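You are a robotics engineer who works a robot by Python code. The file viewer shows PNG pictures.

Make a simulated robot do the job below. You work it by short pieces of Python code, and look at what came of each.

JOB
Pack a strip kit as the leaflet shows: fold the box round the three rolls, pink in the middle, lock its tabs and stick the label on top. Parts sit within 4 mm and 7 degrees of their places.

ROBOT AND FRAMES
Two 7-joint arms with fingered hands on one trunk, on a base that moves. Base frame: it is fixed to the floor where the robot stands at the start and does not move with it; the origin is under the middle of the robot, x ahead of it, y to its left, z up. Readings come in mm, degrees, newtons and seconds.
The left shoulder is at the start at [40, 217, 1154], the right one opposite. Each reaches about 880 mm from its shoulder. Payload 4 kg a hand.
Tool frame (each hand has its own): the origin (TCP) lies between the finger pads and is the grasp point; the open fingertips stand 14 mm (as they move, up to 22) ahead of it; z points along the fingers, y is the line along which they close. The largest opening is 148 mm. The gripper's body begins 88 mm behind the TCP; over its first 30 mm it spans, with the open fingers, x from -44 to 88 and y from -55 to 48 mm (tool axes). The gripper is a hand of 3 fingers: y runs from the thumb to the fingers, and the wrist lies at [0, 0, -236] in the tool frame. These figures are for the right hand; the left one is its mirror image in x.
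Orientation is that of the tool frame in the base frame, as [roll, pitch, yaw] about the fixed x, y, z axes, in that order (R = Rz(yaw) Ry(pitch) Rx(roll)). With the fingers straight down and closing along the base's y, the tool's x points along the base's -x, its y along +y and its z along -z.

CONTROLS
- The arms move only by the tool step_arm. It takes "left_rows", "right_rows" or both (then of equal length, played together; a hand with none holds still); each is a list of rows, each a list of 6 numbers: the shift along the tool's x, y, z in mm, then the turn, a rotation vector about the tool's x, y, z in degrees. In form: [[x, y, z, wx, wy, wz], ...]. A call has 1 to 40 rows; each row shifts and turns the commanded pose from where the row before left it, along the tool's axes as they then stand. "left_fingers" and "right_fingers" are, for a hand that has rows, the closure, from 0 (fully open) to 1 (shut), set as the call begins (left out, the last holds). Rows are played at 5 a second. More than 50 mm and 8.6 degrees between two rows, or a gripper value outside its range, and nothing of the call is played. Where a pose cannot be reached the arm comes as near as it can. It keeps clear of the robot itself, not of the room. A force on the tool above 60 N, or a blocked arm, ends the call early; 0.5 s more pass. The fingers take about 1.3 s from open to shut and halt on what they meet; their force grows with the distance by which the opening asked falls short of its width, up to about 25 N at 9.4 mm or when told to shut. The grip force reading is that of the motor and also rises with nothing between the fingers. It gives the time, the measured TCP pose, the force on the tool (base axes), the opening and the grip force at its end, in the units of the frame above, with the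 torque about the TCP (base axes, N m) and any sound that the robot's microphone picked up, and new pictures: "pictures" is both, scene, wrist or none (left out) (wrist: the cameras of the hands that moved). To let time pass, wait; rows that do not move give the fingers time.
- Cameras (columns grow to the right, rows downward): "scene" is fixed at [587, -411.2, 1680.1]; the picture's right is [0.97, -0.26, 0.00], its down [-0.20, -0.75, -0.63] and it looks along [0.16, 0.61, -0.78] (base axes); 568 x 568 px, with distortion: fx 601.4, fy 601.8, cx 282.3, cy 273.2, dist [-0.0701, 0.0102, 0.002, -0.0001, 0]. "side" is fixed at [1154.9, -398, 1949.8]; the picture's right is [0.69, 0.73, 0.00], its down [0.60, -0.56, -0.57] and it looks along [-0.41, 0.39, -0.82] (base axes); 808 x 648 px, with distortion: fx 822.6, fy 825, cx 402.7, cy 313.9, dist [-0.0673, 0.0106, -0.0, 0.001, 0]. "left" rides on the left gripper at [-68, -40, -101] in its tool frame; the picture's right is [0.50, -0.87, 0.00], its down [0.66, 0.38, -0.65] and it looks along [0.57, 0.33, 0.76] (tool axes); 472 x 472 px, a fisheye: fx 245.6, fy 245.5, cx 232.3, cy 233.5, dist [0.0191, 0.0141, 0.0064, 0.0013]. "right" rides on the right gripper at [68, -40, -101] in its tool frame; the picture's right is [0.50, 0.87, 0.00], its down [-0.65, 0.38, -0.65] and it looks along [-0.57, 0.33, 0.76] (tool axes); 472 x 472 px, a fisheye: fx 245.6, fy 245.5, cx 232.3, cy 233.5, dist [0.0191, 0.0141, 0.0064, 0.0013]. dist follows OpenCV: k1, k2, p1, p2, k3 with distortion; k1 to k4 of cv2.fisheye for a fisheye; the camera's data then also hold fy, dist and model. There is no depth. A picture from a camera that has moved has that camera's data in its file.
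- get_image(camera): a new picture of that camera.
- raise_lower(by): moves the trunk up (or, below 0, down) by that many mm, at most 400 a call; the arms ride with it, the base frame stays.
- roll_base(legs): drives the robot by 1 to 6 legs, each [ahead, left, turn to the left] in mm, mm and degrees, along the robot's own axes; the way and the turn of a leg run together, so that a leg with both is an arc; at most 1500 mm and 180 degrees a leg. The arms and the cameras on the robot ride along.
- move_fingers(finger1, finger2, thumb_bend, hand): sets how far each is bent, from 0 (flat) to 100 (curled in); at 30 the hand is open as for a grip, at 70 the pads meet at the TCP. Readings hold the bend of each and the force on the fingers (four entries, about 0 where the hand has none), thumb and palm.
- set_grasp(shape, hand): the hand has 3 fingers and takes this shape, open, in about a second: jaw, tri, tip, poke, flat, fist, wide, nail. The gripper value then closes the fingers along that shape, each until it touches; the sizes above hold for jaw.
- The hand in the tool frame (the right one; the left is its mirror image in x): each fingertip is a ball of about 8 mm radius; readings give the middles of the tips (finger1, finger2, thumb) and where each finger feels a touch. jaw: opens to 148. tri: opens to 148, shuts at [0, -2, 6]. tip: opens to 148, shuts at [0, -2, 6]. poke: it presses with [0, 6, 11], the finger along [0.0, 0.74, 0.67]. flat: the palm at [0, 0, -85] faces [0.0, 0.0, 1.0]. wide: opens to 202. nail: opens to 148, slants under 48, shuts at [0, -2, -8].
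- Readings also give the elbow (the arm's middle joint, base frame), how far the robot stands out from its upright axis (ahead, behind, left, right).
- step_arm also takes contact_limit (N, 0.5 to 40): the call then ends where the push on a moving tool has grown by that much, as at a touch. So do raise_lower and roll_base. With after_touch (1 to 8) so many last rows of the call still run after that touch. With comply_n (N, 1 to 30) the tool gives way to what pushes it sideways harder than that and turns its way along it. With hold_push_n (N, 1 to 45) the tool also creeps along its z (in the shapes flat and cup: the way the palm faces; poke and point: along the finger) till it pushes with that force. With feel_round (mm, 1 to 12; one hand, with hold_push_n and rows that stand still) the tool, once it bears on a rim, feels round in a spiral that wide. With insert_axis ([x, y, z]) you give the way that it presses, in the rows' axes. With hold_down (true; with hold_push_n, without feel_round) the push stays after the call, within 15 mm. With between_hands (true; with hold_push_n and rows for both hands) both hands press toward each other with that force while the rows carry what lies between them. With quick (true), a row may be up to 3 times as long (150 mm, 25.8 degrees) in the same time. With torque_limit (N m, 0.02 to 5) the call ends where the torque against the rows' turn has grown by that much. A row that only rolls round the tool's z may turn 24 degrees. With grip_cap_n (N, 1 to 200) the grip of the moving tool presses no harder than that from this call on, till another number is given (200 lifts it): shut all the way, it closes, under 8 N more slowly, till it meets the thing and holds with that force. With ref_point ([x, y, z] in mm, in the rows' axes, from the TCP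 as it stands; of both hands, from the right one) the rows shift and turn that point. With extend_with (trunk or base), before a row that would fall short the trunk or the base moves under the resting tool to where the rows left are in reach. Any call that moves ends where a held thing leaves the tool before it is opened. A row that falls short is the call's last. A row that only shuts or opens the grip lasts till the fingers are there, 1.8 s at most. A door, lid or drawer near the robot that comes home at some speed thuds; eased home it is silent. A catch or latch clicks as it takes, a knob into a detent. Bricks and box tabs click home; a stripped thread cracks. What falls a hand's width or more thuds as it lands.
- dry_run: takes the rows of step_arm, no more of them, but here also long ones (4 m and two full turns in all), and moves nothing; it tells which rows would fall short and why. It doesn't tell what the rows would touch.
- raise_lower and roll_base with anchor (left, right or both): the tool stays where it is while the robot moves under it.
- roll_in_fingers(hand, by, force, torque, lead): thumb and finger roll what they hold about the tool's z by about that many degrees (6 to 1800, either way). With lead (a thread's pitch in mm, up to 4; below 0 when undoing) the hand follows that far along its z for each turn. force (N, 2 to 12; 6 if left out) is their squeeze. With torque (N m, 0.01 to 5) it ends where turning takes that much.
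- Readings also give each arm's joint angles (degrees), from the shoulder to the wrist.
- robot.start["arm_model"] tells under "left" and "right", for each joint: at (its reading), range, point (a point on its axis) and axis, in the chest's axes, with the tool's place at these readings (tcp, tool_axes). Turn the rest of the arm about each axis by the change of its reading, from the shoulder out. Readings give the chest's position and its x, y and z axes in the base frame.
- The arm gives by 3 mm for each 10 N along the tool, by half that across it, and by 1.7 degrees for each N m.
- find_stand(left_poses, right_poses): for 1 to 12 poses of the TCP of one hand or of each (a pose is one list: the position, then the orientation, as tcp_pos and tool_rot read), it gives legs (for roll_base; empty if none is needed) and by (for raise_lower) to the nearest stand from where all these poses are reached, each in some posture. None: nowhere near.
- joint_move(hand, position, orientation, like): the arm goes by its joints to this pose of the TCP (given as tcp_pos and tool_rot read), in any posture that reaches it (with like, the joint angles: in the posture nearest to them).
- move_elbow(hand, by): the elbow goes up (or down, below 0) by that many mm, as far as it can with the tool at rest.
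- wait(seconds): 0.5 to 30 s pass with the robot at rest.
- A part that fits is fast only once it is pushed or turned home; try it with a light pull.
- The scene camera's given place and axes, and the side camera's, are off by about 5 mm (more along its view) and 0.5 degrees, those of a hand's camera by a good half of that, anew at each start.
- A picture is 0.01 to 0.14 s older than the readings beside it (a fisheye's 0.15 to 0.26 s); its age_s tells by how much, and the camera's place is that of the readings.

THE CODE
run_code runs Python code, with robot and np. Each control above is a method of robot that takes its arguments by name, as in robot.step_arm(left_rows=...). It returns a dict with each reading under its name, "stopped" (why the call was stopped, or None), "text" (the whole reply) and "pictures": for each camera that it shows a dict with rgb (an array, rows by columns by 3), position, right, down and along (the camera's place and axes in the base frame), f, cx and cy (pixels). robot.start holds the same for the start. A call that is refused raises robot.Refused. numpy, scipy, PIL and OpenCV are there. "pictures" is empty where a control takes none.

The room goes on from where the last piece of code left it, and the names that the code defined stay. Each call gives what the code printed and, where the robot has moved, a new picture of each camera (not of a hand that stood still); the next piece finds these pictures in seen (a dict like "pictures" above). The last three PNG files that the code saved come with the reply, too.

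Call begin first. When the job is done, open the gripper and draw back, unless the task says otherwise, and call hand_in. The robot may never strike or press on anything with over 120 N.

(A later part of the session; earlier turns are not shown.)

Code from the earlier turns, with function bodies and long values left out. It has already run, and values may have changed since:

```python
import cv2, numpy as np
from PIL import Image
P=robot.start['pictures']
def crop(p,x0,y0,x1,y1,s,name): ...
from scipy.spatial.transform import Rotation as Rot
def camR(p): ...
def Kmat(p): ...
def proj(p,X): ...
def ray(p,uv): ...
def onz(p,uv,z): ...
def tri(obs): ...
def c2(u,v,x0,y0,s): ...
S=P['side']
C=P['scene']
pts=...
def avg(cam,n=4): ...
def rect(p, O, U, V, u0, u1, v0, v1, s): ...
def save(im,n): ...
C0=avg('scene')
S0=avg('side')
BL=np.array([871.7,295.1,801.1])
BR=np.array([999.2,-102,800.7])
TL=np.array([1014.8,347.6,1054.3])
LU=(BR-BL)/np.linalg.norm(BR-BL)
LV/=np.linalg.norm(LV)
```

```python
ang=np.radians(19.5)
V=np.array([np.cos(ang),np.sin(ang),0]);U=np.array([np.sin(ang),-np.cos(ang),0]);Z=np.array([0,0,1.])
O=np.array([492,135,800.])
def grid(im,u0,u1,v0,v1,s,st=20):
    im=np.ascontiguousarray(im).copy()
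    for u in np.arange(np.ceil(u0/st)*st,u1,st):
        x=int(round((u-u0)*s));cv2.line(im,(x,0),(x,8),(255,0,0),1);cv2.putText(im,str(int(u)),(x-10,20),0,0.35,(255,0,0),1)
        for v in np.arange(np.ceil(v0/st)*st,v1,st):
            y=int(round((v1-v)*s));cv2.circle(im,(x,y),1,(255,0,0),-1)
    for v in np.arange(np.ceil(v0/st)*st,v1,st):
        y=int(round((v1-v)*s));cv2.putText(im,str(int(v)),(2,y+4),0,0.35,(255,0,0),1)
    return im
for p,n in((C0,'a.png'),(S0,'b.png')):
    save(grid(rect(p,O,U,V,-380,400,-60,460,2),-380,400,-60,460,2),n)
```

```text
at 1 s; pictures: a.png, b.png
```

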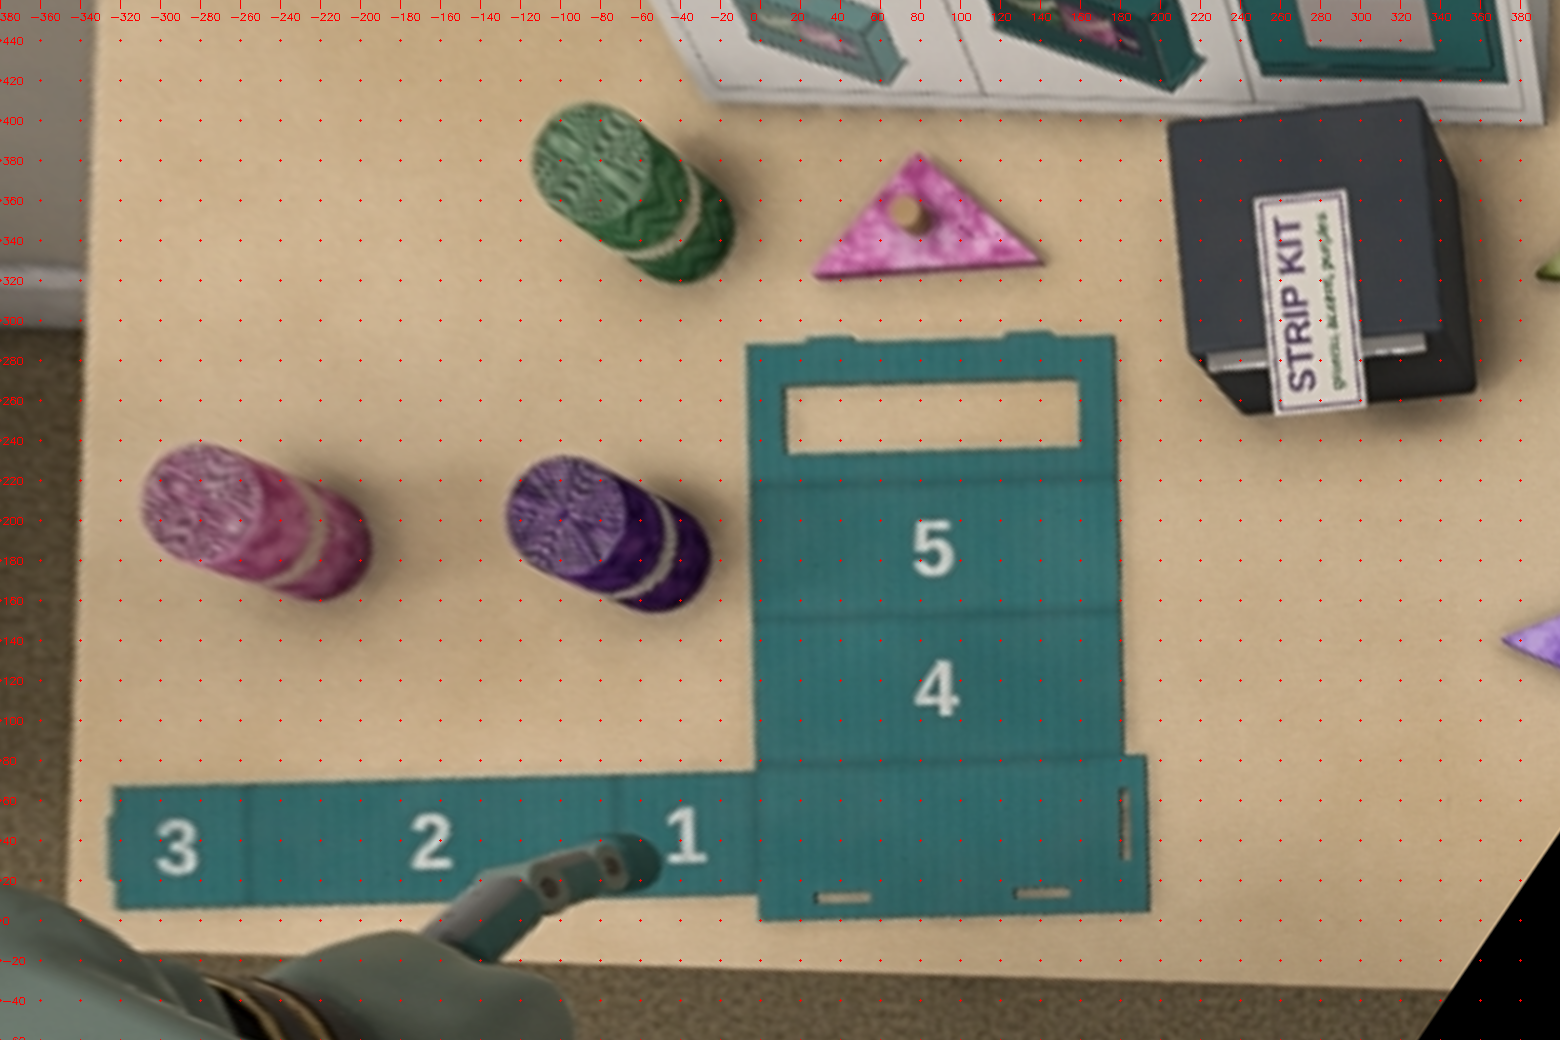

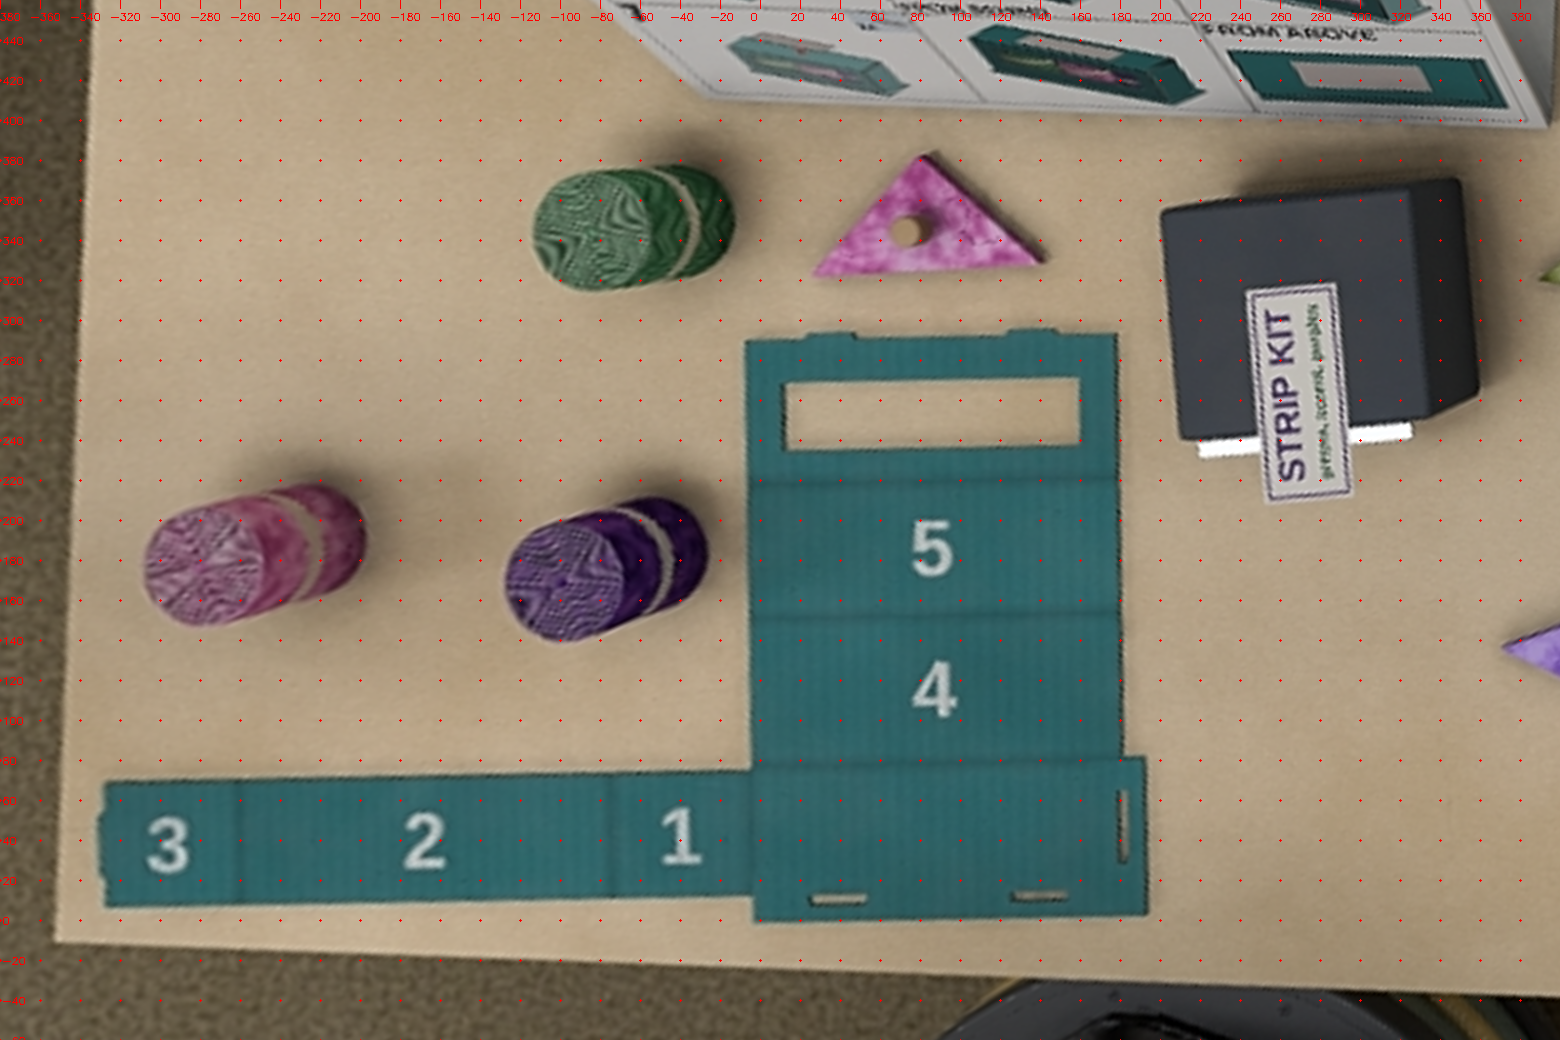

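```python
ang=np.radians(20.7)
V=np.array([np.cos(ang),np.sin(ang),0]);U=np.array([np.sin(ang),-np.cos(ang),0])
B=np.array([U,V,Z]).T   # work frame -> base
O=np.array([491.5,136,800.])
def W(u,v,w): return O+B@np.array([u,v,w],float)
def toW(X): return B.T@(np.array(X)-O)
last={}
def upd(r):
    global last
    last=r;return r
def pose(h,r=None):
    r=r or last
    return np.array(r[h+'_tcp_pos']),Rot.from_euler('xyz',r[h+'_tool_rot'],degrees=True).as_matrix()
def show(h=None,r=None):
    r=r or last
    print('t',r['time'],'stopped',r['stopped'])
    for hh in ([h] if h else ['left','right']):
        p,R=pose(hh,r)
        print(hh,'W',toW(p),'z',np.round(B.T@R[:,2],3).tolist(),'y',np.round(B.T@R[:,1],3).tolist(),'F',B.T@np.array(r[hh+'_wrist_force']),'w',r[hh+'_grip_width'],'gf',r[hh+'_finger_force'],'ff',r[hh+'_finger forces'])
    for l in r['text'].split('\n'):
        if any(k in l.lower() for k in ('sound','heard','click','thud','short','microphone')): print('  >>',l)
r=upd(robot.wait(seconds=0.5))
x,y,hd=r['robot x, y, heading']
tgt=W(30,-340,0)
d=tgt[:2]-np.array([x,y])
print(d@V[:2],-d@U[:2])
r=upd(robot.roll_base(legs=[[0,0,20.7-hd],[float(d@V[:2]),float(-d@U[:2]),0]]))
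print(r['text']);show()
```

```text
167.97612318127264 -79.55591062350163
time: 4.6
left_tcp_pos: [519.4, 542.7, 1056.2]
left_tool_rot: [-179.9, -0.1, -159.3]
left_wrist_force: [-0.5, -0.1, -0.1]
left_torque: [0.01, -0.02, 0.0]
left_grip_width: 148.0
left_finger_force: 0.0
left_shape: jaw
left_bend: [30.0, 30.0, 30.0]
left_finger forces: [0.1, 0.0, 0.0, 0.0, 0.0, 0.1]
left_fingertips: [[-71.1, 40.6, 6.4], [71.1, 40.5, 6.0], [-0.5, -82.2, 6.7]]
left_joint angles: [107.4, 56.8, -90.9, 84.6, -129.7, 131.5, -109.2]
left_elbow: [243.7, 547.4, 1220.1]
right_tcp_pos: [615.5, 120.1, 1073.5]
right_tool_rot: [-179.9, -0.1, -159.7]
right_wrist_force: [-0.6, -0.3, 0.6]
right_torque: [-0.03, 0.02, 0.01]
right_grip_width: 147.9
right_finger_force: 0.0
right_shape: jaw
right_bend: [30.0, 30.0, 30.0]
right_finger forces: [0.0, 0.0, 0.0, 0.1, 0.1, 0.1]
right_fingertips: [[70.7, 40.8, 5.8], [-71.2, 41.3, 6.1], [-0.3, -81.7, 6.1]]
right_joint angles: [107.5, 16.8, -84.6, 97.0, -113.7, 121.3, 130.7]
right_elbow: [644.4, -156.5, 1266.1]
trunk travel left (down, up): [-325.0, 181.0]
robot x, y, heading: [184.4, -13.8, 20.3]
stands out: [604.0, 276.0, 573.0, 351.0]
chest position: [187.3, -11.0, 1155.0]
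chest axes: [[0.9364, 0.351, -0.0041], [-0.351, 0.9364, -0.0018], [0.0032, 0.0031, 1.0]]
t 4.6 stopped None
left W [-370.6  169.9  256.2] z [0.002, -0.002, -1.0] y [-1.0, -0.0, -0.002] F [-0.1 -0.5 -0.1] w 148.0 gf 0.0 ff [0.1, 0.0, 0.0, 0.0, 0.0, 0.1]
right W [ 58.7 110.4 273.5] z [0.002, -0.002, -1.0] y [-1.0, 0.007, -0.002] F [ 0.1 -0.7  0.6] w 147.9 gf 0.0 ff [0.0, 0.0, 0.0, 0.1, 0.1, 0.1]
at 5 s; pictures: scene, right, left, side
```

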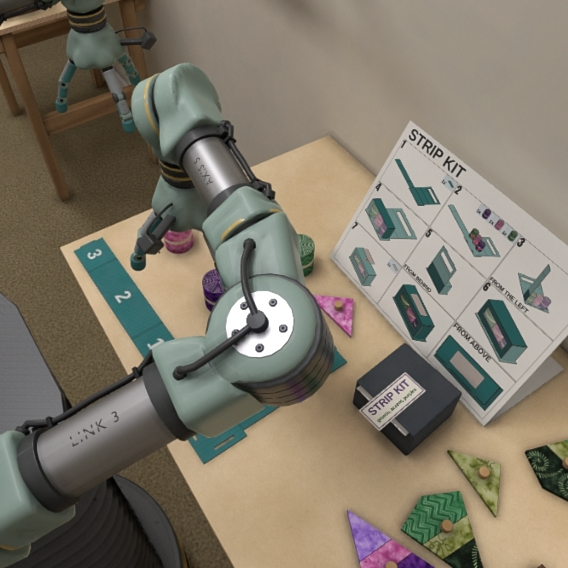

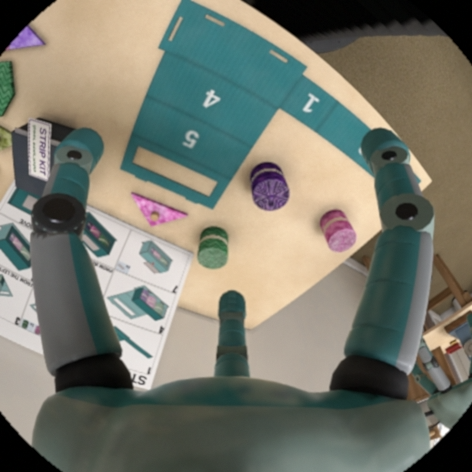

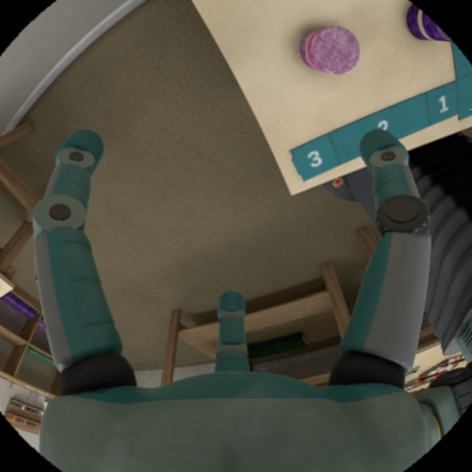

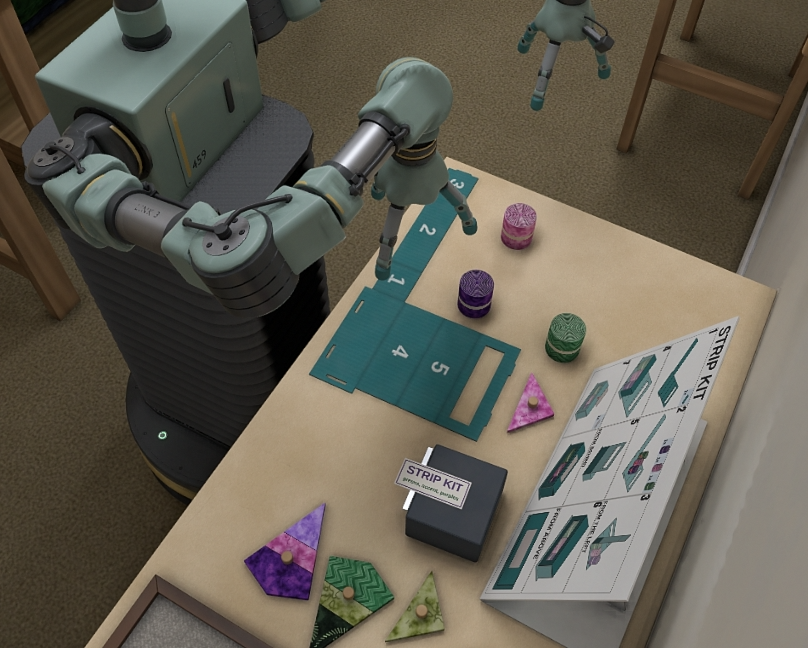

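```python
def Rdown(phi):
    a=np.radians(phi);y=np.array([np.cos(a),np.sin(a),0]);z=np.array([0,0,-1.]);return np.array([np.cross(y,z),y,z]).T
def Rzy(z,y):
    z=np.array(z,float);z/=np.linalg.norm(z);y=np.array(y,float);y-=z*(y@z);y/=np.linalg.norm(y);return np.array([np.cross(y,z),y,z]).T
def rot(ax,deg): return Rot.from_rotvec(np.array(ax,float)/np.linalg.norm(ax)*np.radians(deg)).as_matrix()
def poseW(h,r=None):
    p,R=pose(h,r);return toW(p),B.T@R
def mkrows(p0,R0,way,ms=30,md=7):
    rows=[]
    for p1,R1 in way:
        p1=np.array(p1,float)
        if R1 is None: R1=R0
        rv=Rot.from_matrix(R0.T@R1).as_rotvec()
        n=max(1,int(np.ceil(max(np.linalg.norm(p1-p0)/ms,np.degrees(np.linalg.norm(rv))/md)-1e-9)))
        Rc=R0
        for i in range(n):
            rows.append(list(map(float,np.r_[Rc.T@(p1-p0)/n,np.degrees(rv)/n])))
            Rc=Rc@Rot.from_rotvec(rv/n).as_matrix()
        p0,R0=p1,R1
    return rows
def path(h,way,ms=30,md=7,f=None,tail=0,start=None,quiet=False,**kw):
    p0,R0=start if start is not None else poseW(h)
    rows=mkrows(p0,R0,way,ms,md)+[[0.]*6]*tail
    while rows:
        a={h+'_rows':rows[:40]};rows=rows[40:]
        if f is not None: a[h+'_fingers']=f
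        r=upd(robot.step_arm(**a,**kw))
        if r['stopped']: break
    if not quiet or r['stopped']: show(h)
    return r
def go(h,p,R=None,**kw): return path(h,[(p,R)],**kw)
def dry(h,way):
    p0,R0=poseW(h);rows=mkrows(p0,R0,way,200,40)
    return robot.dry_run(**{h+'_rows':rows})['text']
def fing(h,f,n=1,**kw):
    return upd(robot.step_arm(**{h+'_rows':[[0.]*6]*n,h+'_fingers':f},**kw))
def pic(c): return robot.get_image(camera=c)['pictures'][c]
go('left',[-250,100,200],Rdown(180))
r=upd(robot.set_grasp(shape='nail',hand='left'))
ims=[]
for f in (0.5,0.6,0.7,0.8,0.9,1.0):
    r=fing('left',f);print(f,r['left_grip_width'],r['left_fingertips'],r['left_bend'])
    a=pic('left')['rgb'];s=pic('side');c=proj(s,pose('left')[0])[0].astype(int);b=cv2.resize(s['rgb'][max(c[1]-80,0):c[1]+38,c[0]-59:c[0]+59],(472,472),interpolation=cv2.INTER_CUBIC)
    ims.append(np.vstack([a,b]))
save(np.hstack(ims[:3]),'a.png');save(np.hstack(ims[3:]),'b.png')
```

```text
t 6.9 stopped None
left W [-247.5   99.9  201.1] z [0.002, -0.002, -1.0] y [-1.0, -0.0, -0.002] F [-0.3 -0.3  0.6] w 148.0 gf 0.0 ff [0.1, 0.0, 0.0, 0.0, 0.0, 0.0]
0.5 73.6 [[-36.1, 20.9, 5.6], [36.4, 21.3, 5.5], [0.3, -46.1, 5.6]] [52.0, 52.0, 50.0]
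0.6 58.9 [[-28.3, 16.6, -1.8], [28.1, 16.0, -1.5], [0.3, -35.1, -1.2]] [59.0, 59.0, 49.0]
0.7 46.6 [[-25.3, 15.4, -8.9], [24.5, 14.6, -8.4], [0.6, -30.5, -8.9]] [63.0, 63.0, 50.0]
0.8 28.3 [[-18.2, 11.3, -9.1], [18.1, 10.2, -7.7], [0.3, -22.2, -7.1]] [68.0, 68.0, 56.0]
0.9 14.8 [[-10.6, 7.0, -10.3], [11.6, 6.4, -10.1], [-0.3, -14.8, -9.4]] [73.0, 73.0, 60.0]
1.0 0.2 [[-5.2, 4.4, -9.5], [6.5, 4.5, -7.7], [0.1, -6.2, -9.2]] [75.0, 75.0, 65.0]
at 16 s; pictures: scene, left, side, a.png, b.png
```

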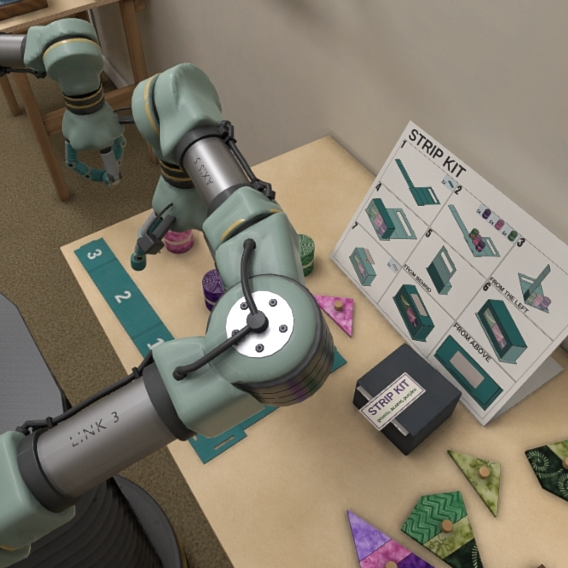

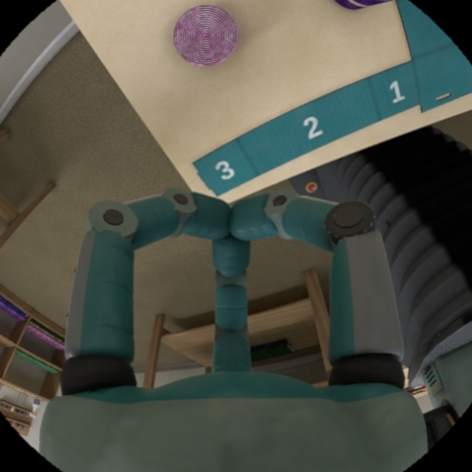

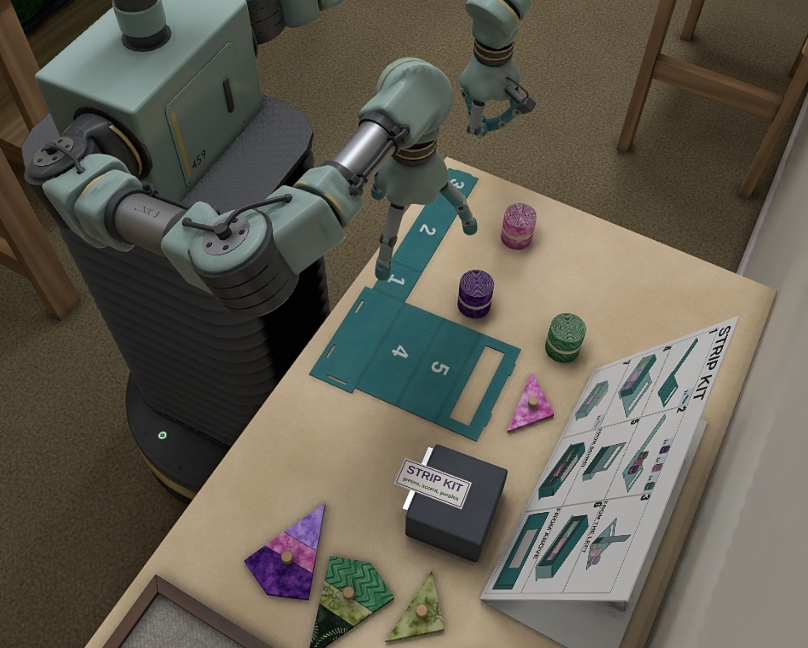

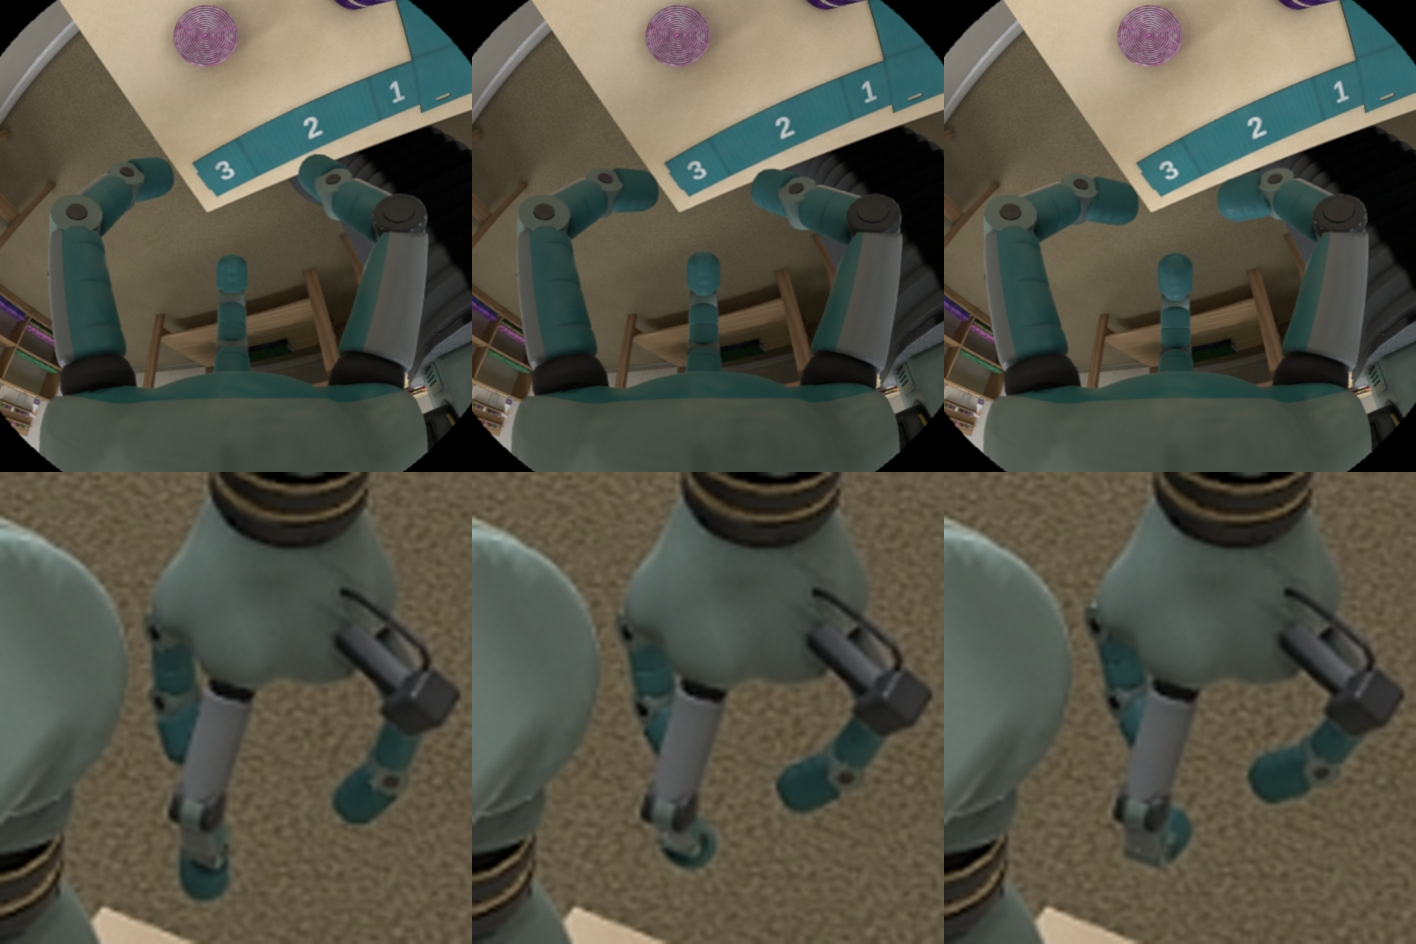

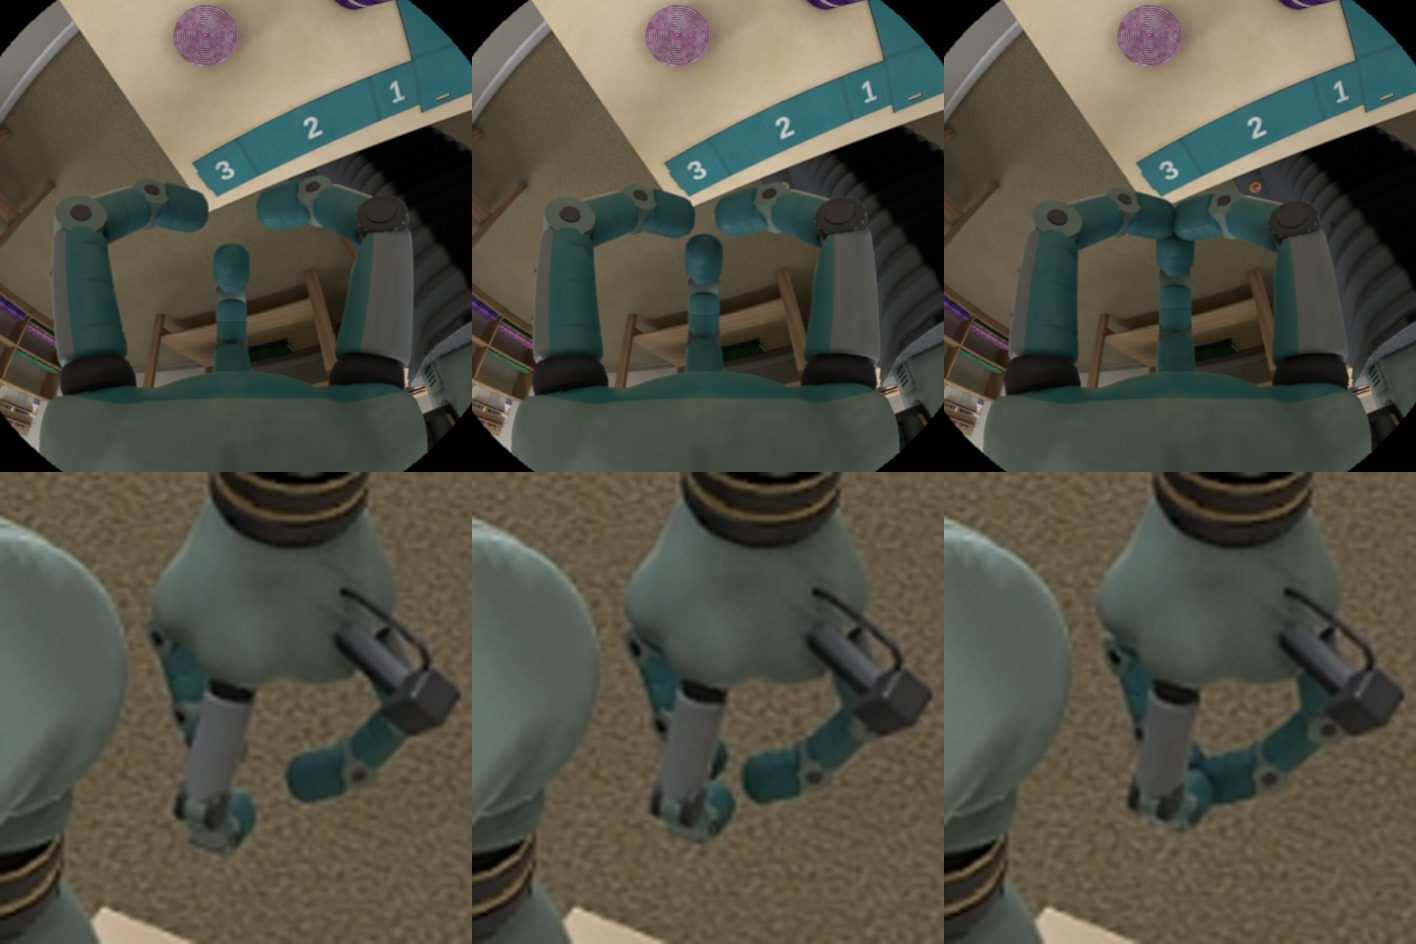

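```python
show()
go('right',[420,-20,230],Rdown(150))
print(last['right_joint angles'])
upd(robot.set_grasp(shape='jaw',hand='left'))
views=[]
def look(h,p,R,n=3):
    go(h,p,R,tail=1,quiet=True);upd(robot.wait(seconds=0.6))
    q=avg(h,n);q['tcp']=pose(h);q['hand']=h;views.append(q);show(h);print(last[h+'_joint angles']);return q
q=look('left',[-250,60,110],Rdown(200));save(cv2.resize(q['rgb'],None,fx=2.5,fy=2.5,interpolation=cv2.INTER_CUBIC),'a.png')
q=look('left',[60,10,110],Rdown(210));save(cv2.resize(q['rgb'],None,fx=2.5,fy=2.5,interpolation=cv2.INTER_CUBIC),'b.png')
```

```text
t 16.0 stopped None
left W [-247.7   97.6  200.2] z [0.002, -0.002, -1.0] y [-1.0, -0.0, -0.002] F [-0.4  0.3  0.1] w 0.2 gf 25.2 ff [0.0, 0.0, 0.1, 0.1, 0.0, 0.0]
right W [ 59.6 112.1 275.3] z [0.002, -0.004, -1.0] y [-1.0, 0.007, -0.002] F [ 0.5 -0.1 -0.2] w 147.9 gf 0.0 ff [0.0, 0.0, 0.0, 0.0, 0.0, 0.0]
t 19.7 stopped None
right W [420.6 -24.2 228.7] z [0.001, -0.002, -1.0] y [-0.865, 0.502, -0.002] F [ 0.2 -0.3 -0.8] w 147.9 gf 0.0 ff [0.0, 0.0, 0.0, 0.1, 0.0, 0.0]
[110.1, 80.8, -87.7, 128.5, -122.2, 132.9, 121.0]
t 23.2 stopped None
left W [-249.9   61.3  109.1] z [-0.0, -0.004, -1.0] y [-0.941, -0.339, 0.002] F [ 1.   0.4 -0.4] w 147.5 gf 0.1 ff [0.0, 0.0, 0.0, 0.0, 0.1, 0.0]
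[76.0, 59.8, -74.9, 123.8, -134.3, 118.7, -47.4]
t 26.7 stopped None
left W [ 60.8  12.1 108.9] z [0.0, 0.006, -1.0] y [-0.868, -0.497, -0.003] F [ 0.8 -0.6  0.1] w 147.5 gf 0.0 ff [0.0, 0.1, 0.0, 0.0, 0.1, 0.0]
[79.1, 9.1, -80.6, 118.0, -141.9, 127.3, 2.0]
at 27 s; pictures: scene, right, left, side, a.png, b.png
```

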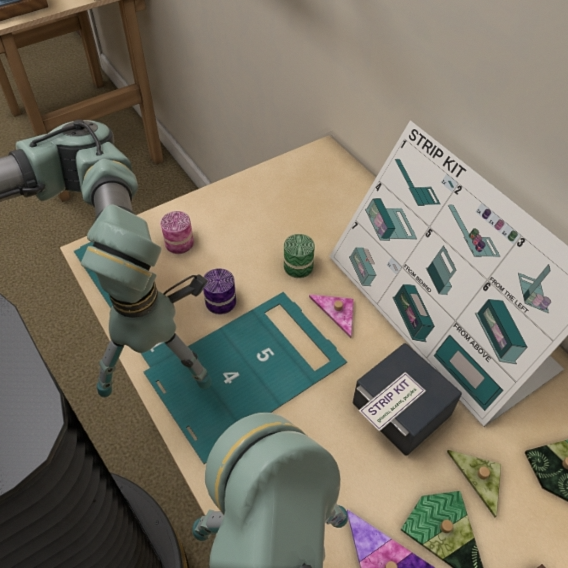

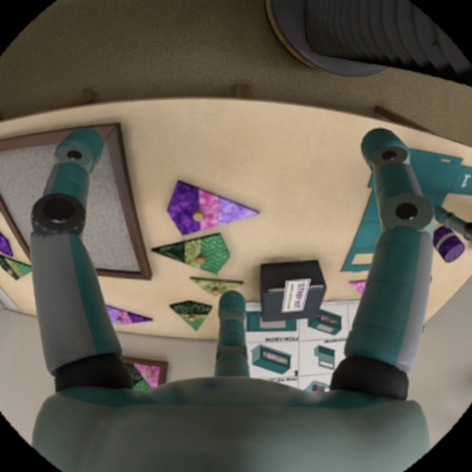

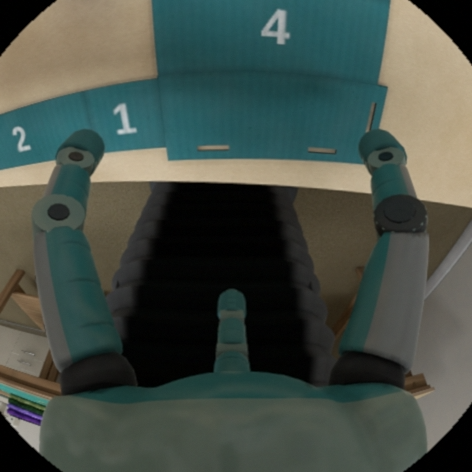

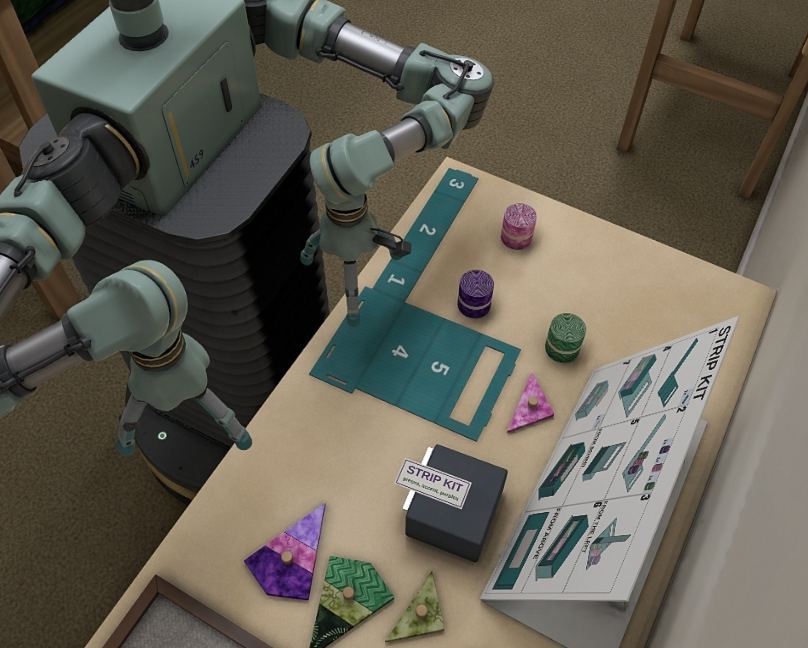

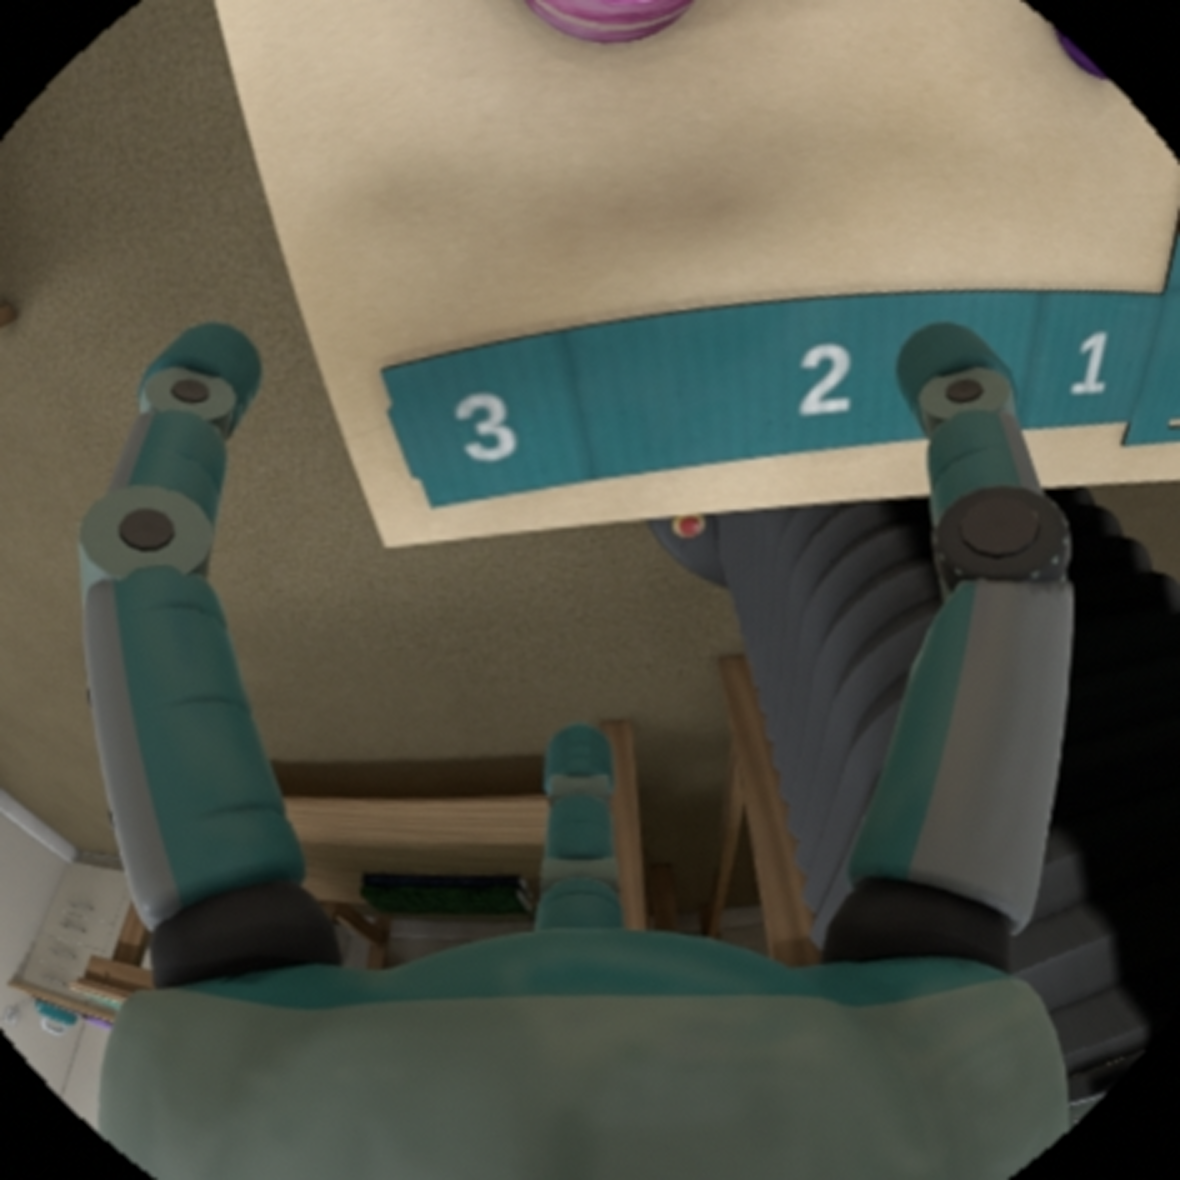

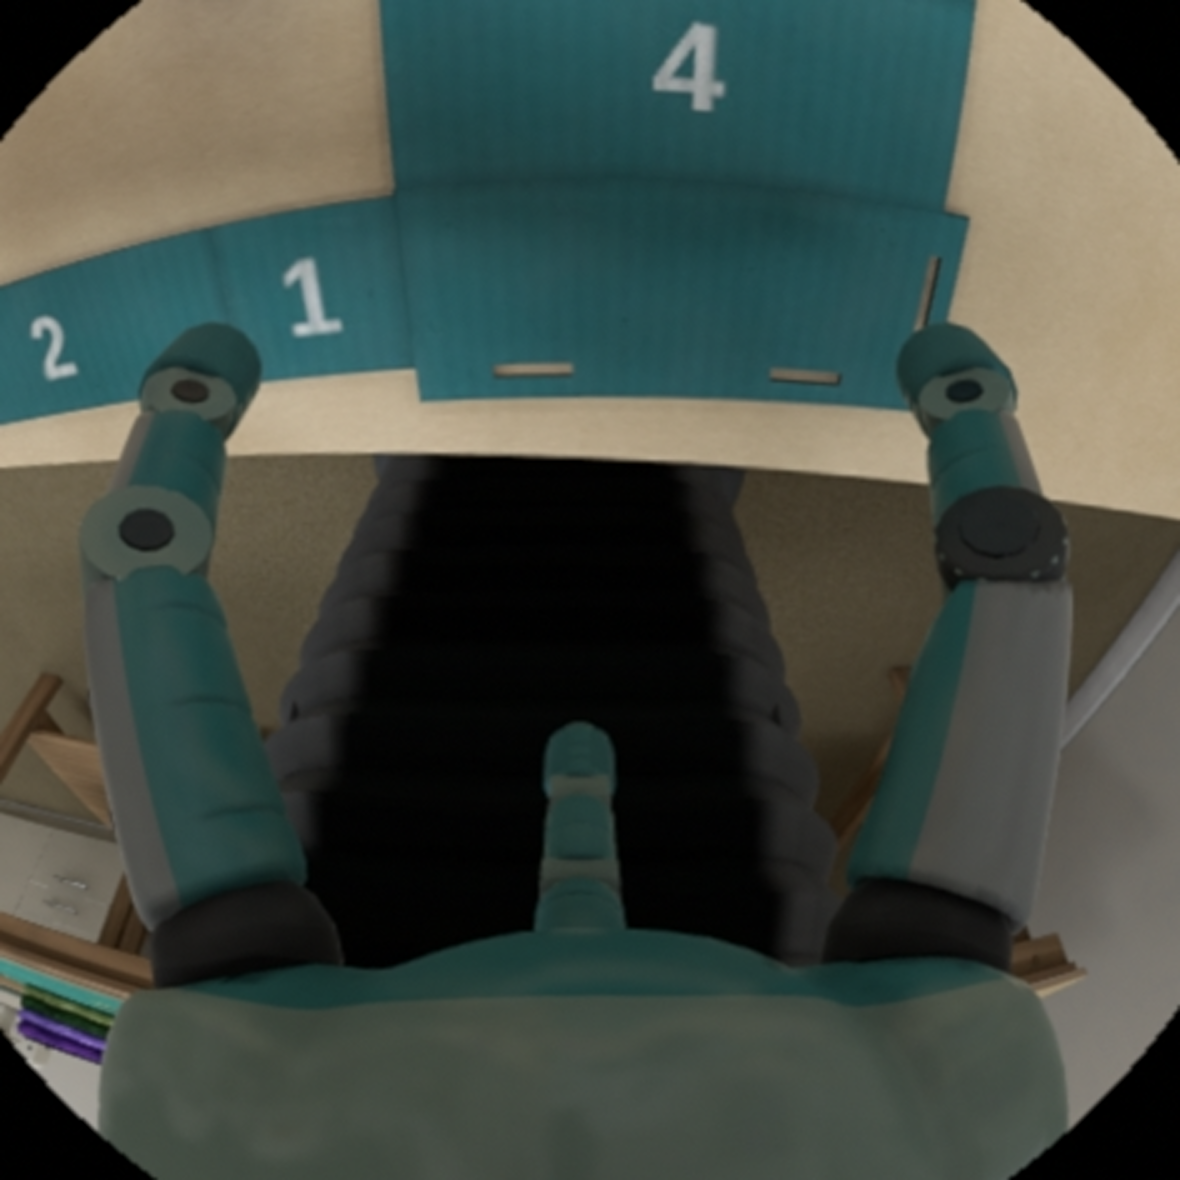

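```python
for i in range(3):
    upd(robot.wait(seconds=0.5));print(last['left_tcp_pos'],last['right_tcp_pos'],last['robot x, y, heading'],last['chest position'])
q=look('left',[90,60,130],Rdown(260))
q=look('left',[90,130,130],Rdown(210))
q=look('left',[40,130,130],Rdown(150))
q=look('left',[-20,100,130],Rdown(90))
q=look('left',[-130,60,150],Rdown(60))
save(np.vstack([np.hstack([v['rgb'] for v in views[2:5]]),np.hstack([v['rgb'] for v in views[4:7]])]),'a.png')
```

```text
[524.4, 83.4, 908.8] [618.7, -266.6, 1029.3] [184.3, -13.8, 20.3] [189.2, -16.3, 1156.7]
[524.4, 83.4, 908.9] [618.7, -266.6, 1029.3] [184.3, -13.8, 20.3] [189.2, -16.3, 1156.7]
[524.4, 83.4, 908.9] [618.7, -266.6, 1029.3] [184.3, -13.8, 20.3] [189.2, -16.3, 1156.7]
t 30.9 stopped None
left W [ 86.5  60.8 130.8] z [-0.007, -0.002, -1.0] y [-0.177, -0.984, 0.003] F [ 0.6  0.5 -0.2] w 147.5 gf 0.1 ff [0.0, 0.1, 0.0, 0.0, 0.0, 0.1]
[82.0, 5.5, -78.9, 104.2, -141.0, 127.8, 41.8]
t 33.6 stopped None
left W [ 90.7 129.1 129.1] z [0.002, 0.001, -1.0] y [-0.86, -0.511, -0.002] F [0.3 0.2 0.5] w 147.5 gf 0.1 ff [0.1, 0.0, 0.0, 0.0, 0.0, 0.0]
[89.1, 5.1, -87.4, 89.1, -128.0, 112.7, -12.1]
t 36.4 stopped None
left W [ 39.3 128.3 132.1] z [0.004, -0.004, -1.0] y [-0.865, 0.501, -0.005] F [-0.3  0.   0.2] w 147.5 gf 0.0 ff [0.0, 0.0, 0.0, 0.1, 0.1, 0.0]
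[94.0, 13.0, -94.5, 96.2, -118.9, 103.6, -69.4]
t 39.4 stopped None
left W [-20.  100.6 128.1] z [-0.003, 0.0, -1.0] y [0.005, 1.0, -0.0] F [-0.4  0.4  0.7] w 147.5 gf 0.0 ff [0.0, 0.0, 0.1, 0.0, 0.0, 0.0]
[100.2, 22.0, -101.7, 108.9, -112.5, 95.4, -123.4]
t 41.7 stopped None
left W [-131.2   61.6  148.2] z [0.004, -0.0, -1.0] y [0.497, 0.868, 0.002] F [-0.1  1.  -0.1] w 147.5 gf 0.2 ff [0.1, 0.0, 0.0, 0.0, 0.1, 0.0]
[106.9, 40.7, -105.6, 124.2, -110.4, 94.7, -157.1]
at 42 s; pictures: scene, left, side, a.png
```

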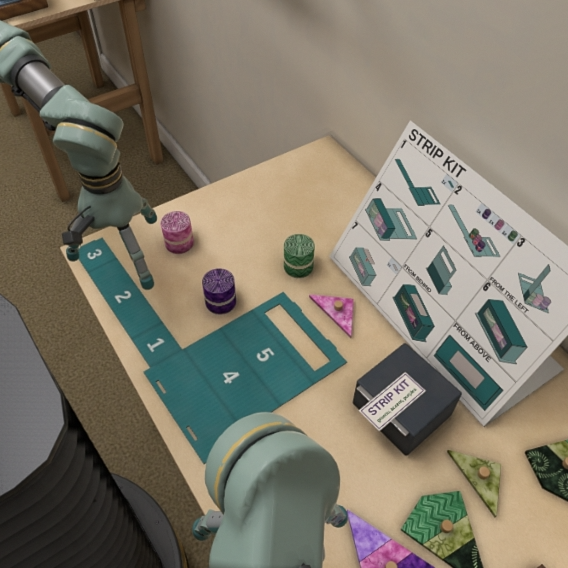

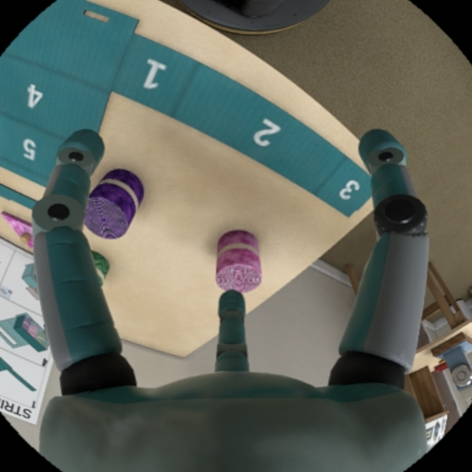

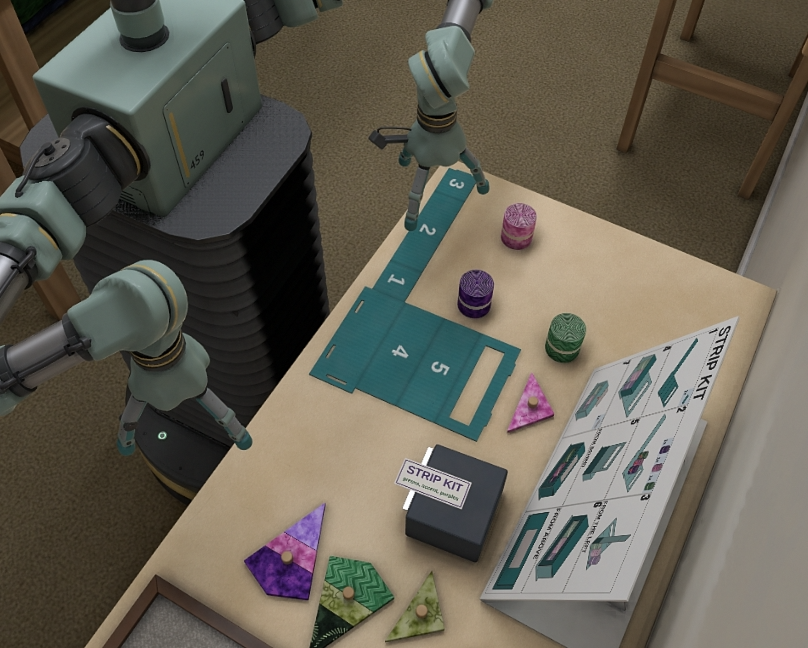

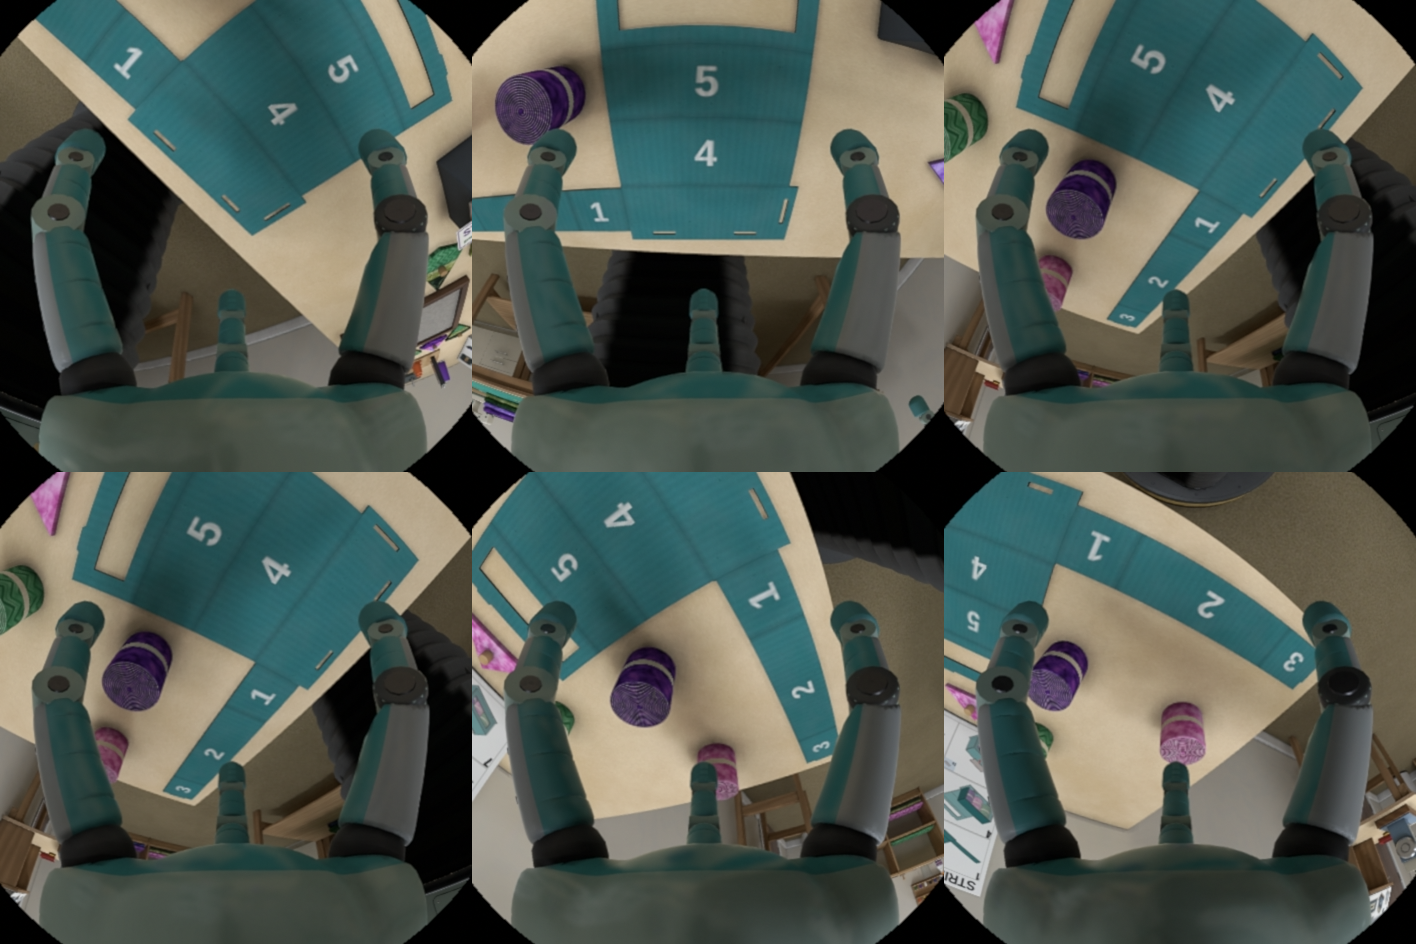

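```python
go('left',[-300,60,200],Rdown(150))
n0=len(views)
q=look('right',[200,40,170],Rdown(150))
q=look('right',[110,20,120],Rdown(150))
q=look('right',[100,130,130],Rdown(190))
q=look('right',[130,110,140],Rdown(90))
q=look('right',[90,130,130],Rdown(30))
q=look('right',[130,120,170],Rdown(0))
save(np.vstack([np.hstack([v['rgb'] for v in views[n0:n0+3]]),np.hstack([v['rgb'] for v in views[n0+3:n0+6]])]),'a.png')
```

```text
t 44.8 stopped None
left W [-299.6   62.1  199.2] z [0.005, 0.005, -1.0] y [-0.866, 0.5, -0.002] F [-0.1  0.6  0.1] w 147.5 gf 0.1 ff [0.0, 0.0, 0.1, 0.0, 0.1, 0.0]
t 48.5 stopped None
right W [200.6  42.1 170.6] z [0.001, -0.002, -1.0] y [-0.865, 0.502, -0.002] F [-0.6 -0.1  0.4] w 147.9 gf 0.0 ff [0.0, 0.1, 0.1, 0.0, 0.1, 0.0]
[92.7, 42.2, -82.4, 127.6, -122.7, 118.4, 165.8]
t 50.6 stopped None
right W [111.5  22.  120.6] z [-0.0, 0.006, -1.0] y [-0.87, 0.492, 0.003] F [1.  0.8 0.8] w 147.9 gf 0.0 ff [0.0, 0.0, 0.0, 0.0, 0.1, 0.0]
[79.0, 25.8, -75.9, 128.1, -139.8, 129.8, 173.2]
t 53.0 stopped None
right W [ 97.9 126.5 131.4] z [-0.001, -0.004, -1.0] y [-0.986, -0.167, 0.002] F [-0.   0.2 -0.2] w 147.9 gf 0.1 ff [0.0, 0.0, 0.1, 0.0, 0.1, 0.0]
[88.1, 23.2, -84.5, 103.4, -129.6, 116.7, 121.3]
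t 56.4 stopped None
right W [124.5 114.4 139.4] z [-0.004, -0.005, -1.0] y [-0.365, 0.931, -0.003] F [ 0.7  0.2 -0.1] w 147.9 gf 0.0 ff [0.0, 0.0, 0.0, 0.1, 0.0, 0.0]
[73.1, 23.3, -61.8, 108.3, -162.6, 152.1, 174.0]
t 57.5 stopped None
right W [125.2 114.9 139.1] z [-0.01, -0.013, -1.0] y [-0.355, 0.935, -0.009] F [ 0.2 -0.5 -0.7] w 147.9 gf 0.2 ff [0.1, 0.1, 0.0, 0.0, 0.0, 0.0]
[73.0, 23.3, -61.5, 107.6, -162.3, 152.0, 173.9]
t 58.7 stopped None
right W [126.6 117.4 142.1] z [-0.008, -0.012, -1.0] y [-0.349, 0.937, -0.009] F [-0.5  0.3 -0.8] w 147.9 gf 0.2 ff [0.0, 0.0, 0.1, 0.0, 0.0, 0.0]
[73.2, 23.4, -61.5, 107.3, -162.3, 152.2, 174.0]
at 59 s; pictures: scene, right, left, side, a.png
```

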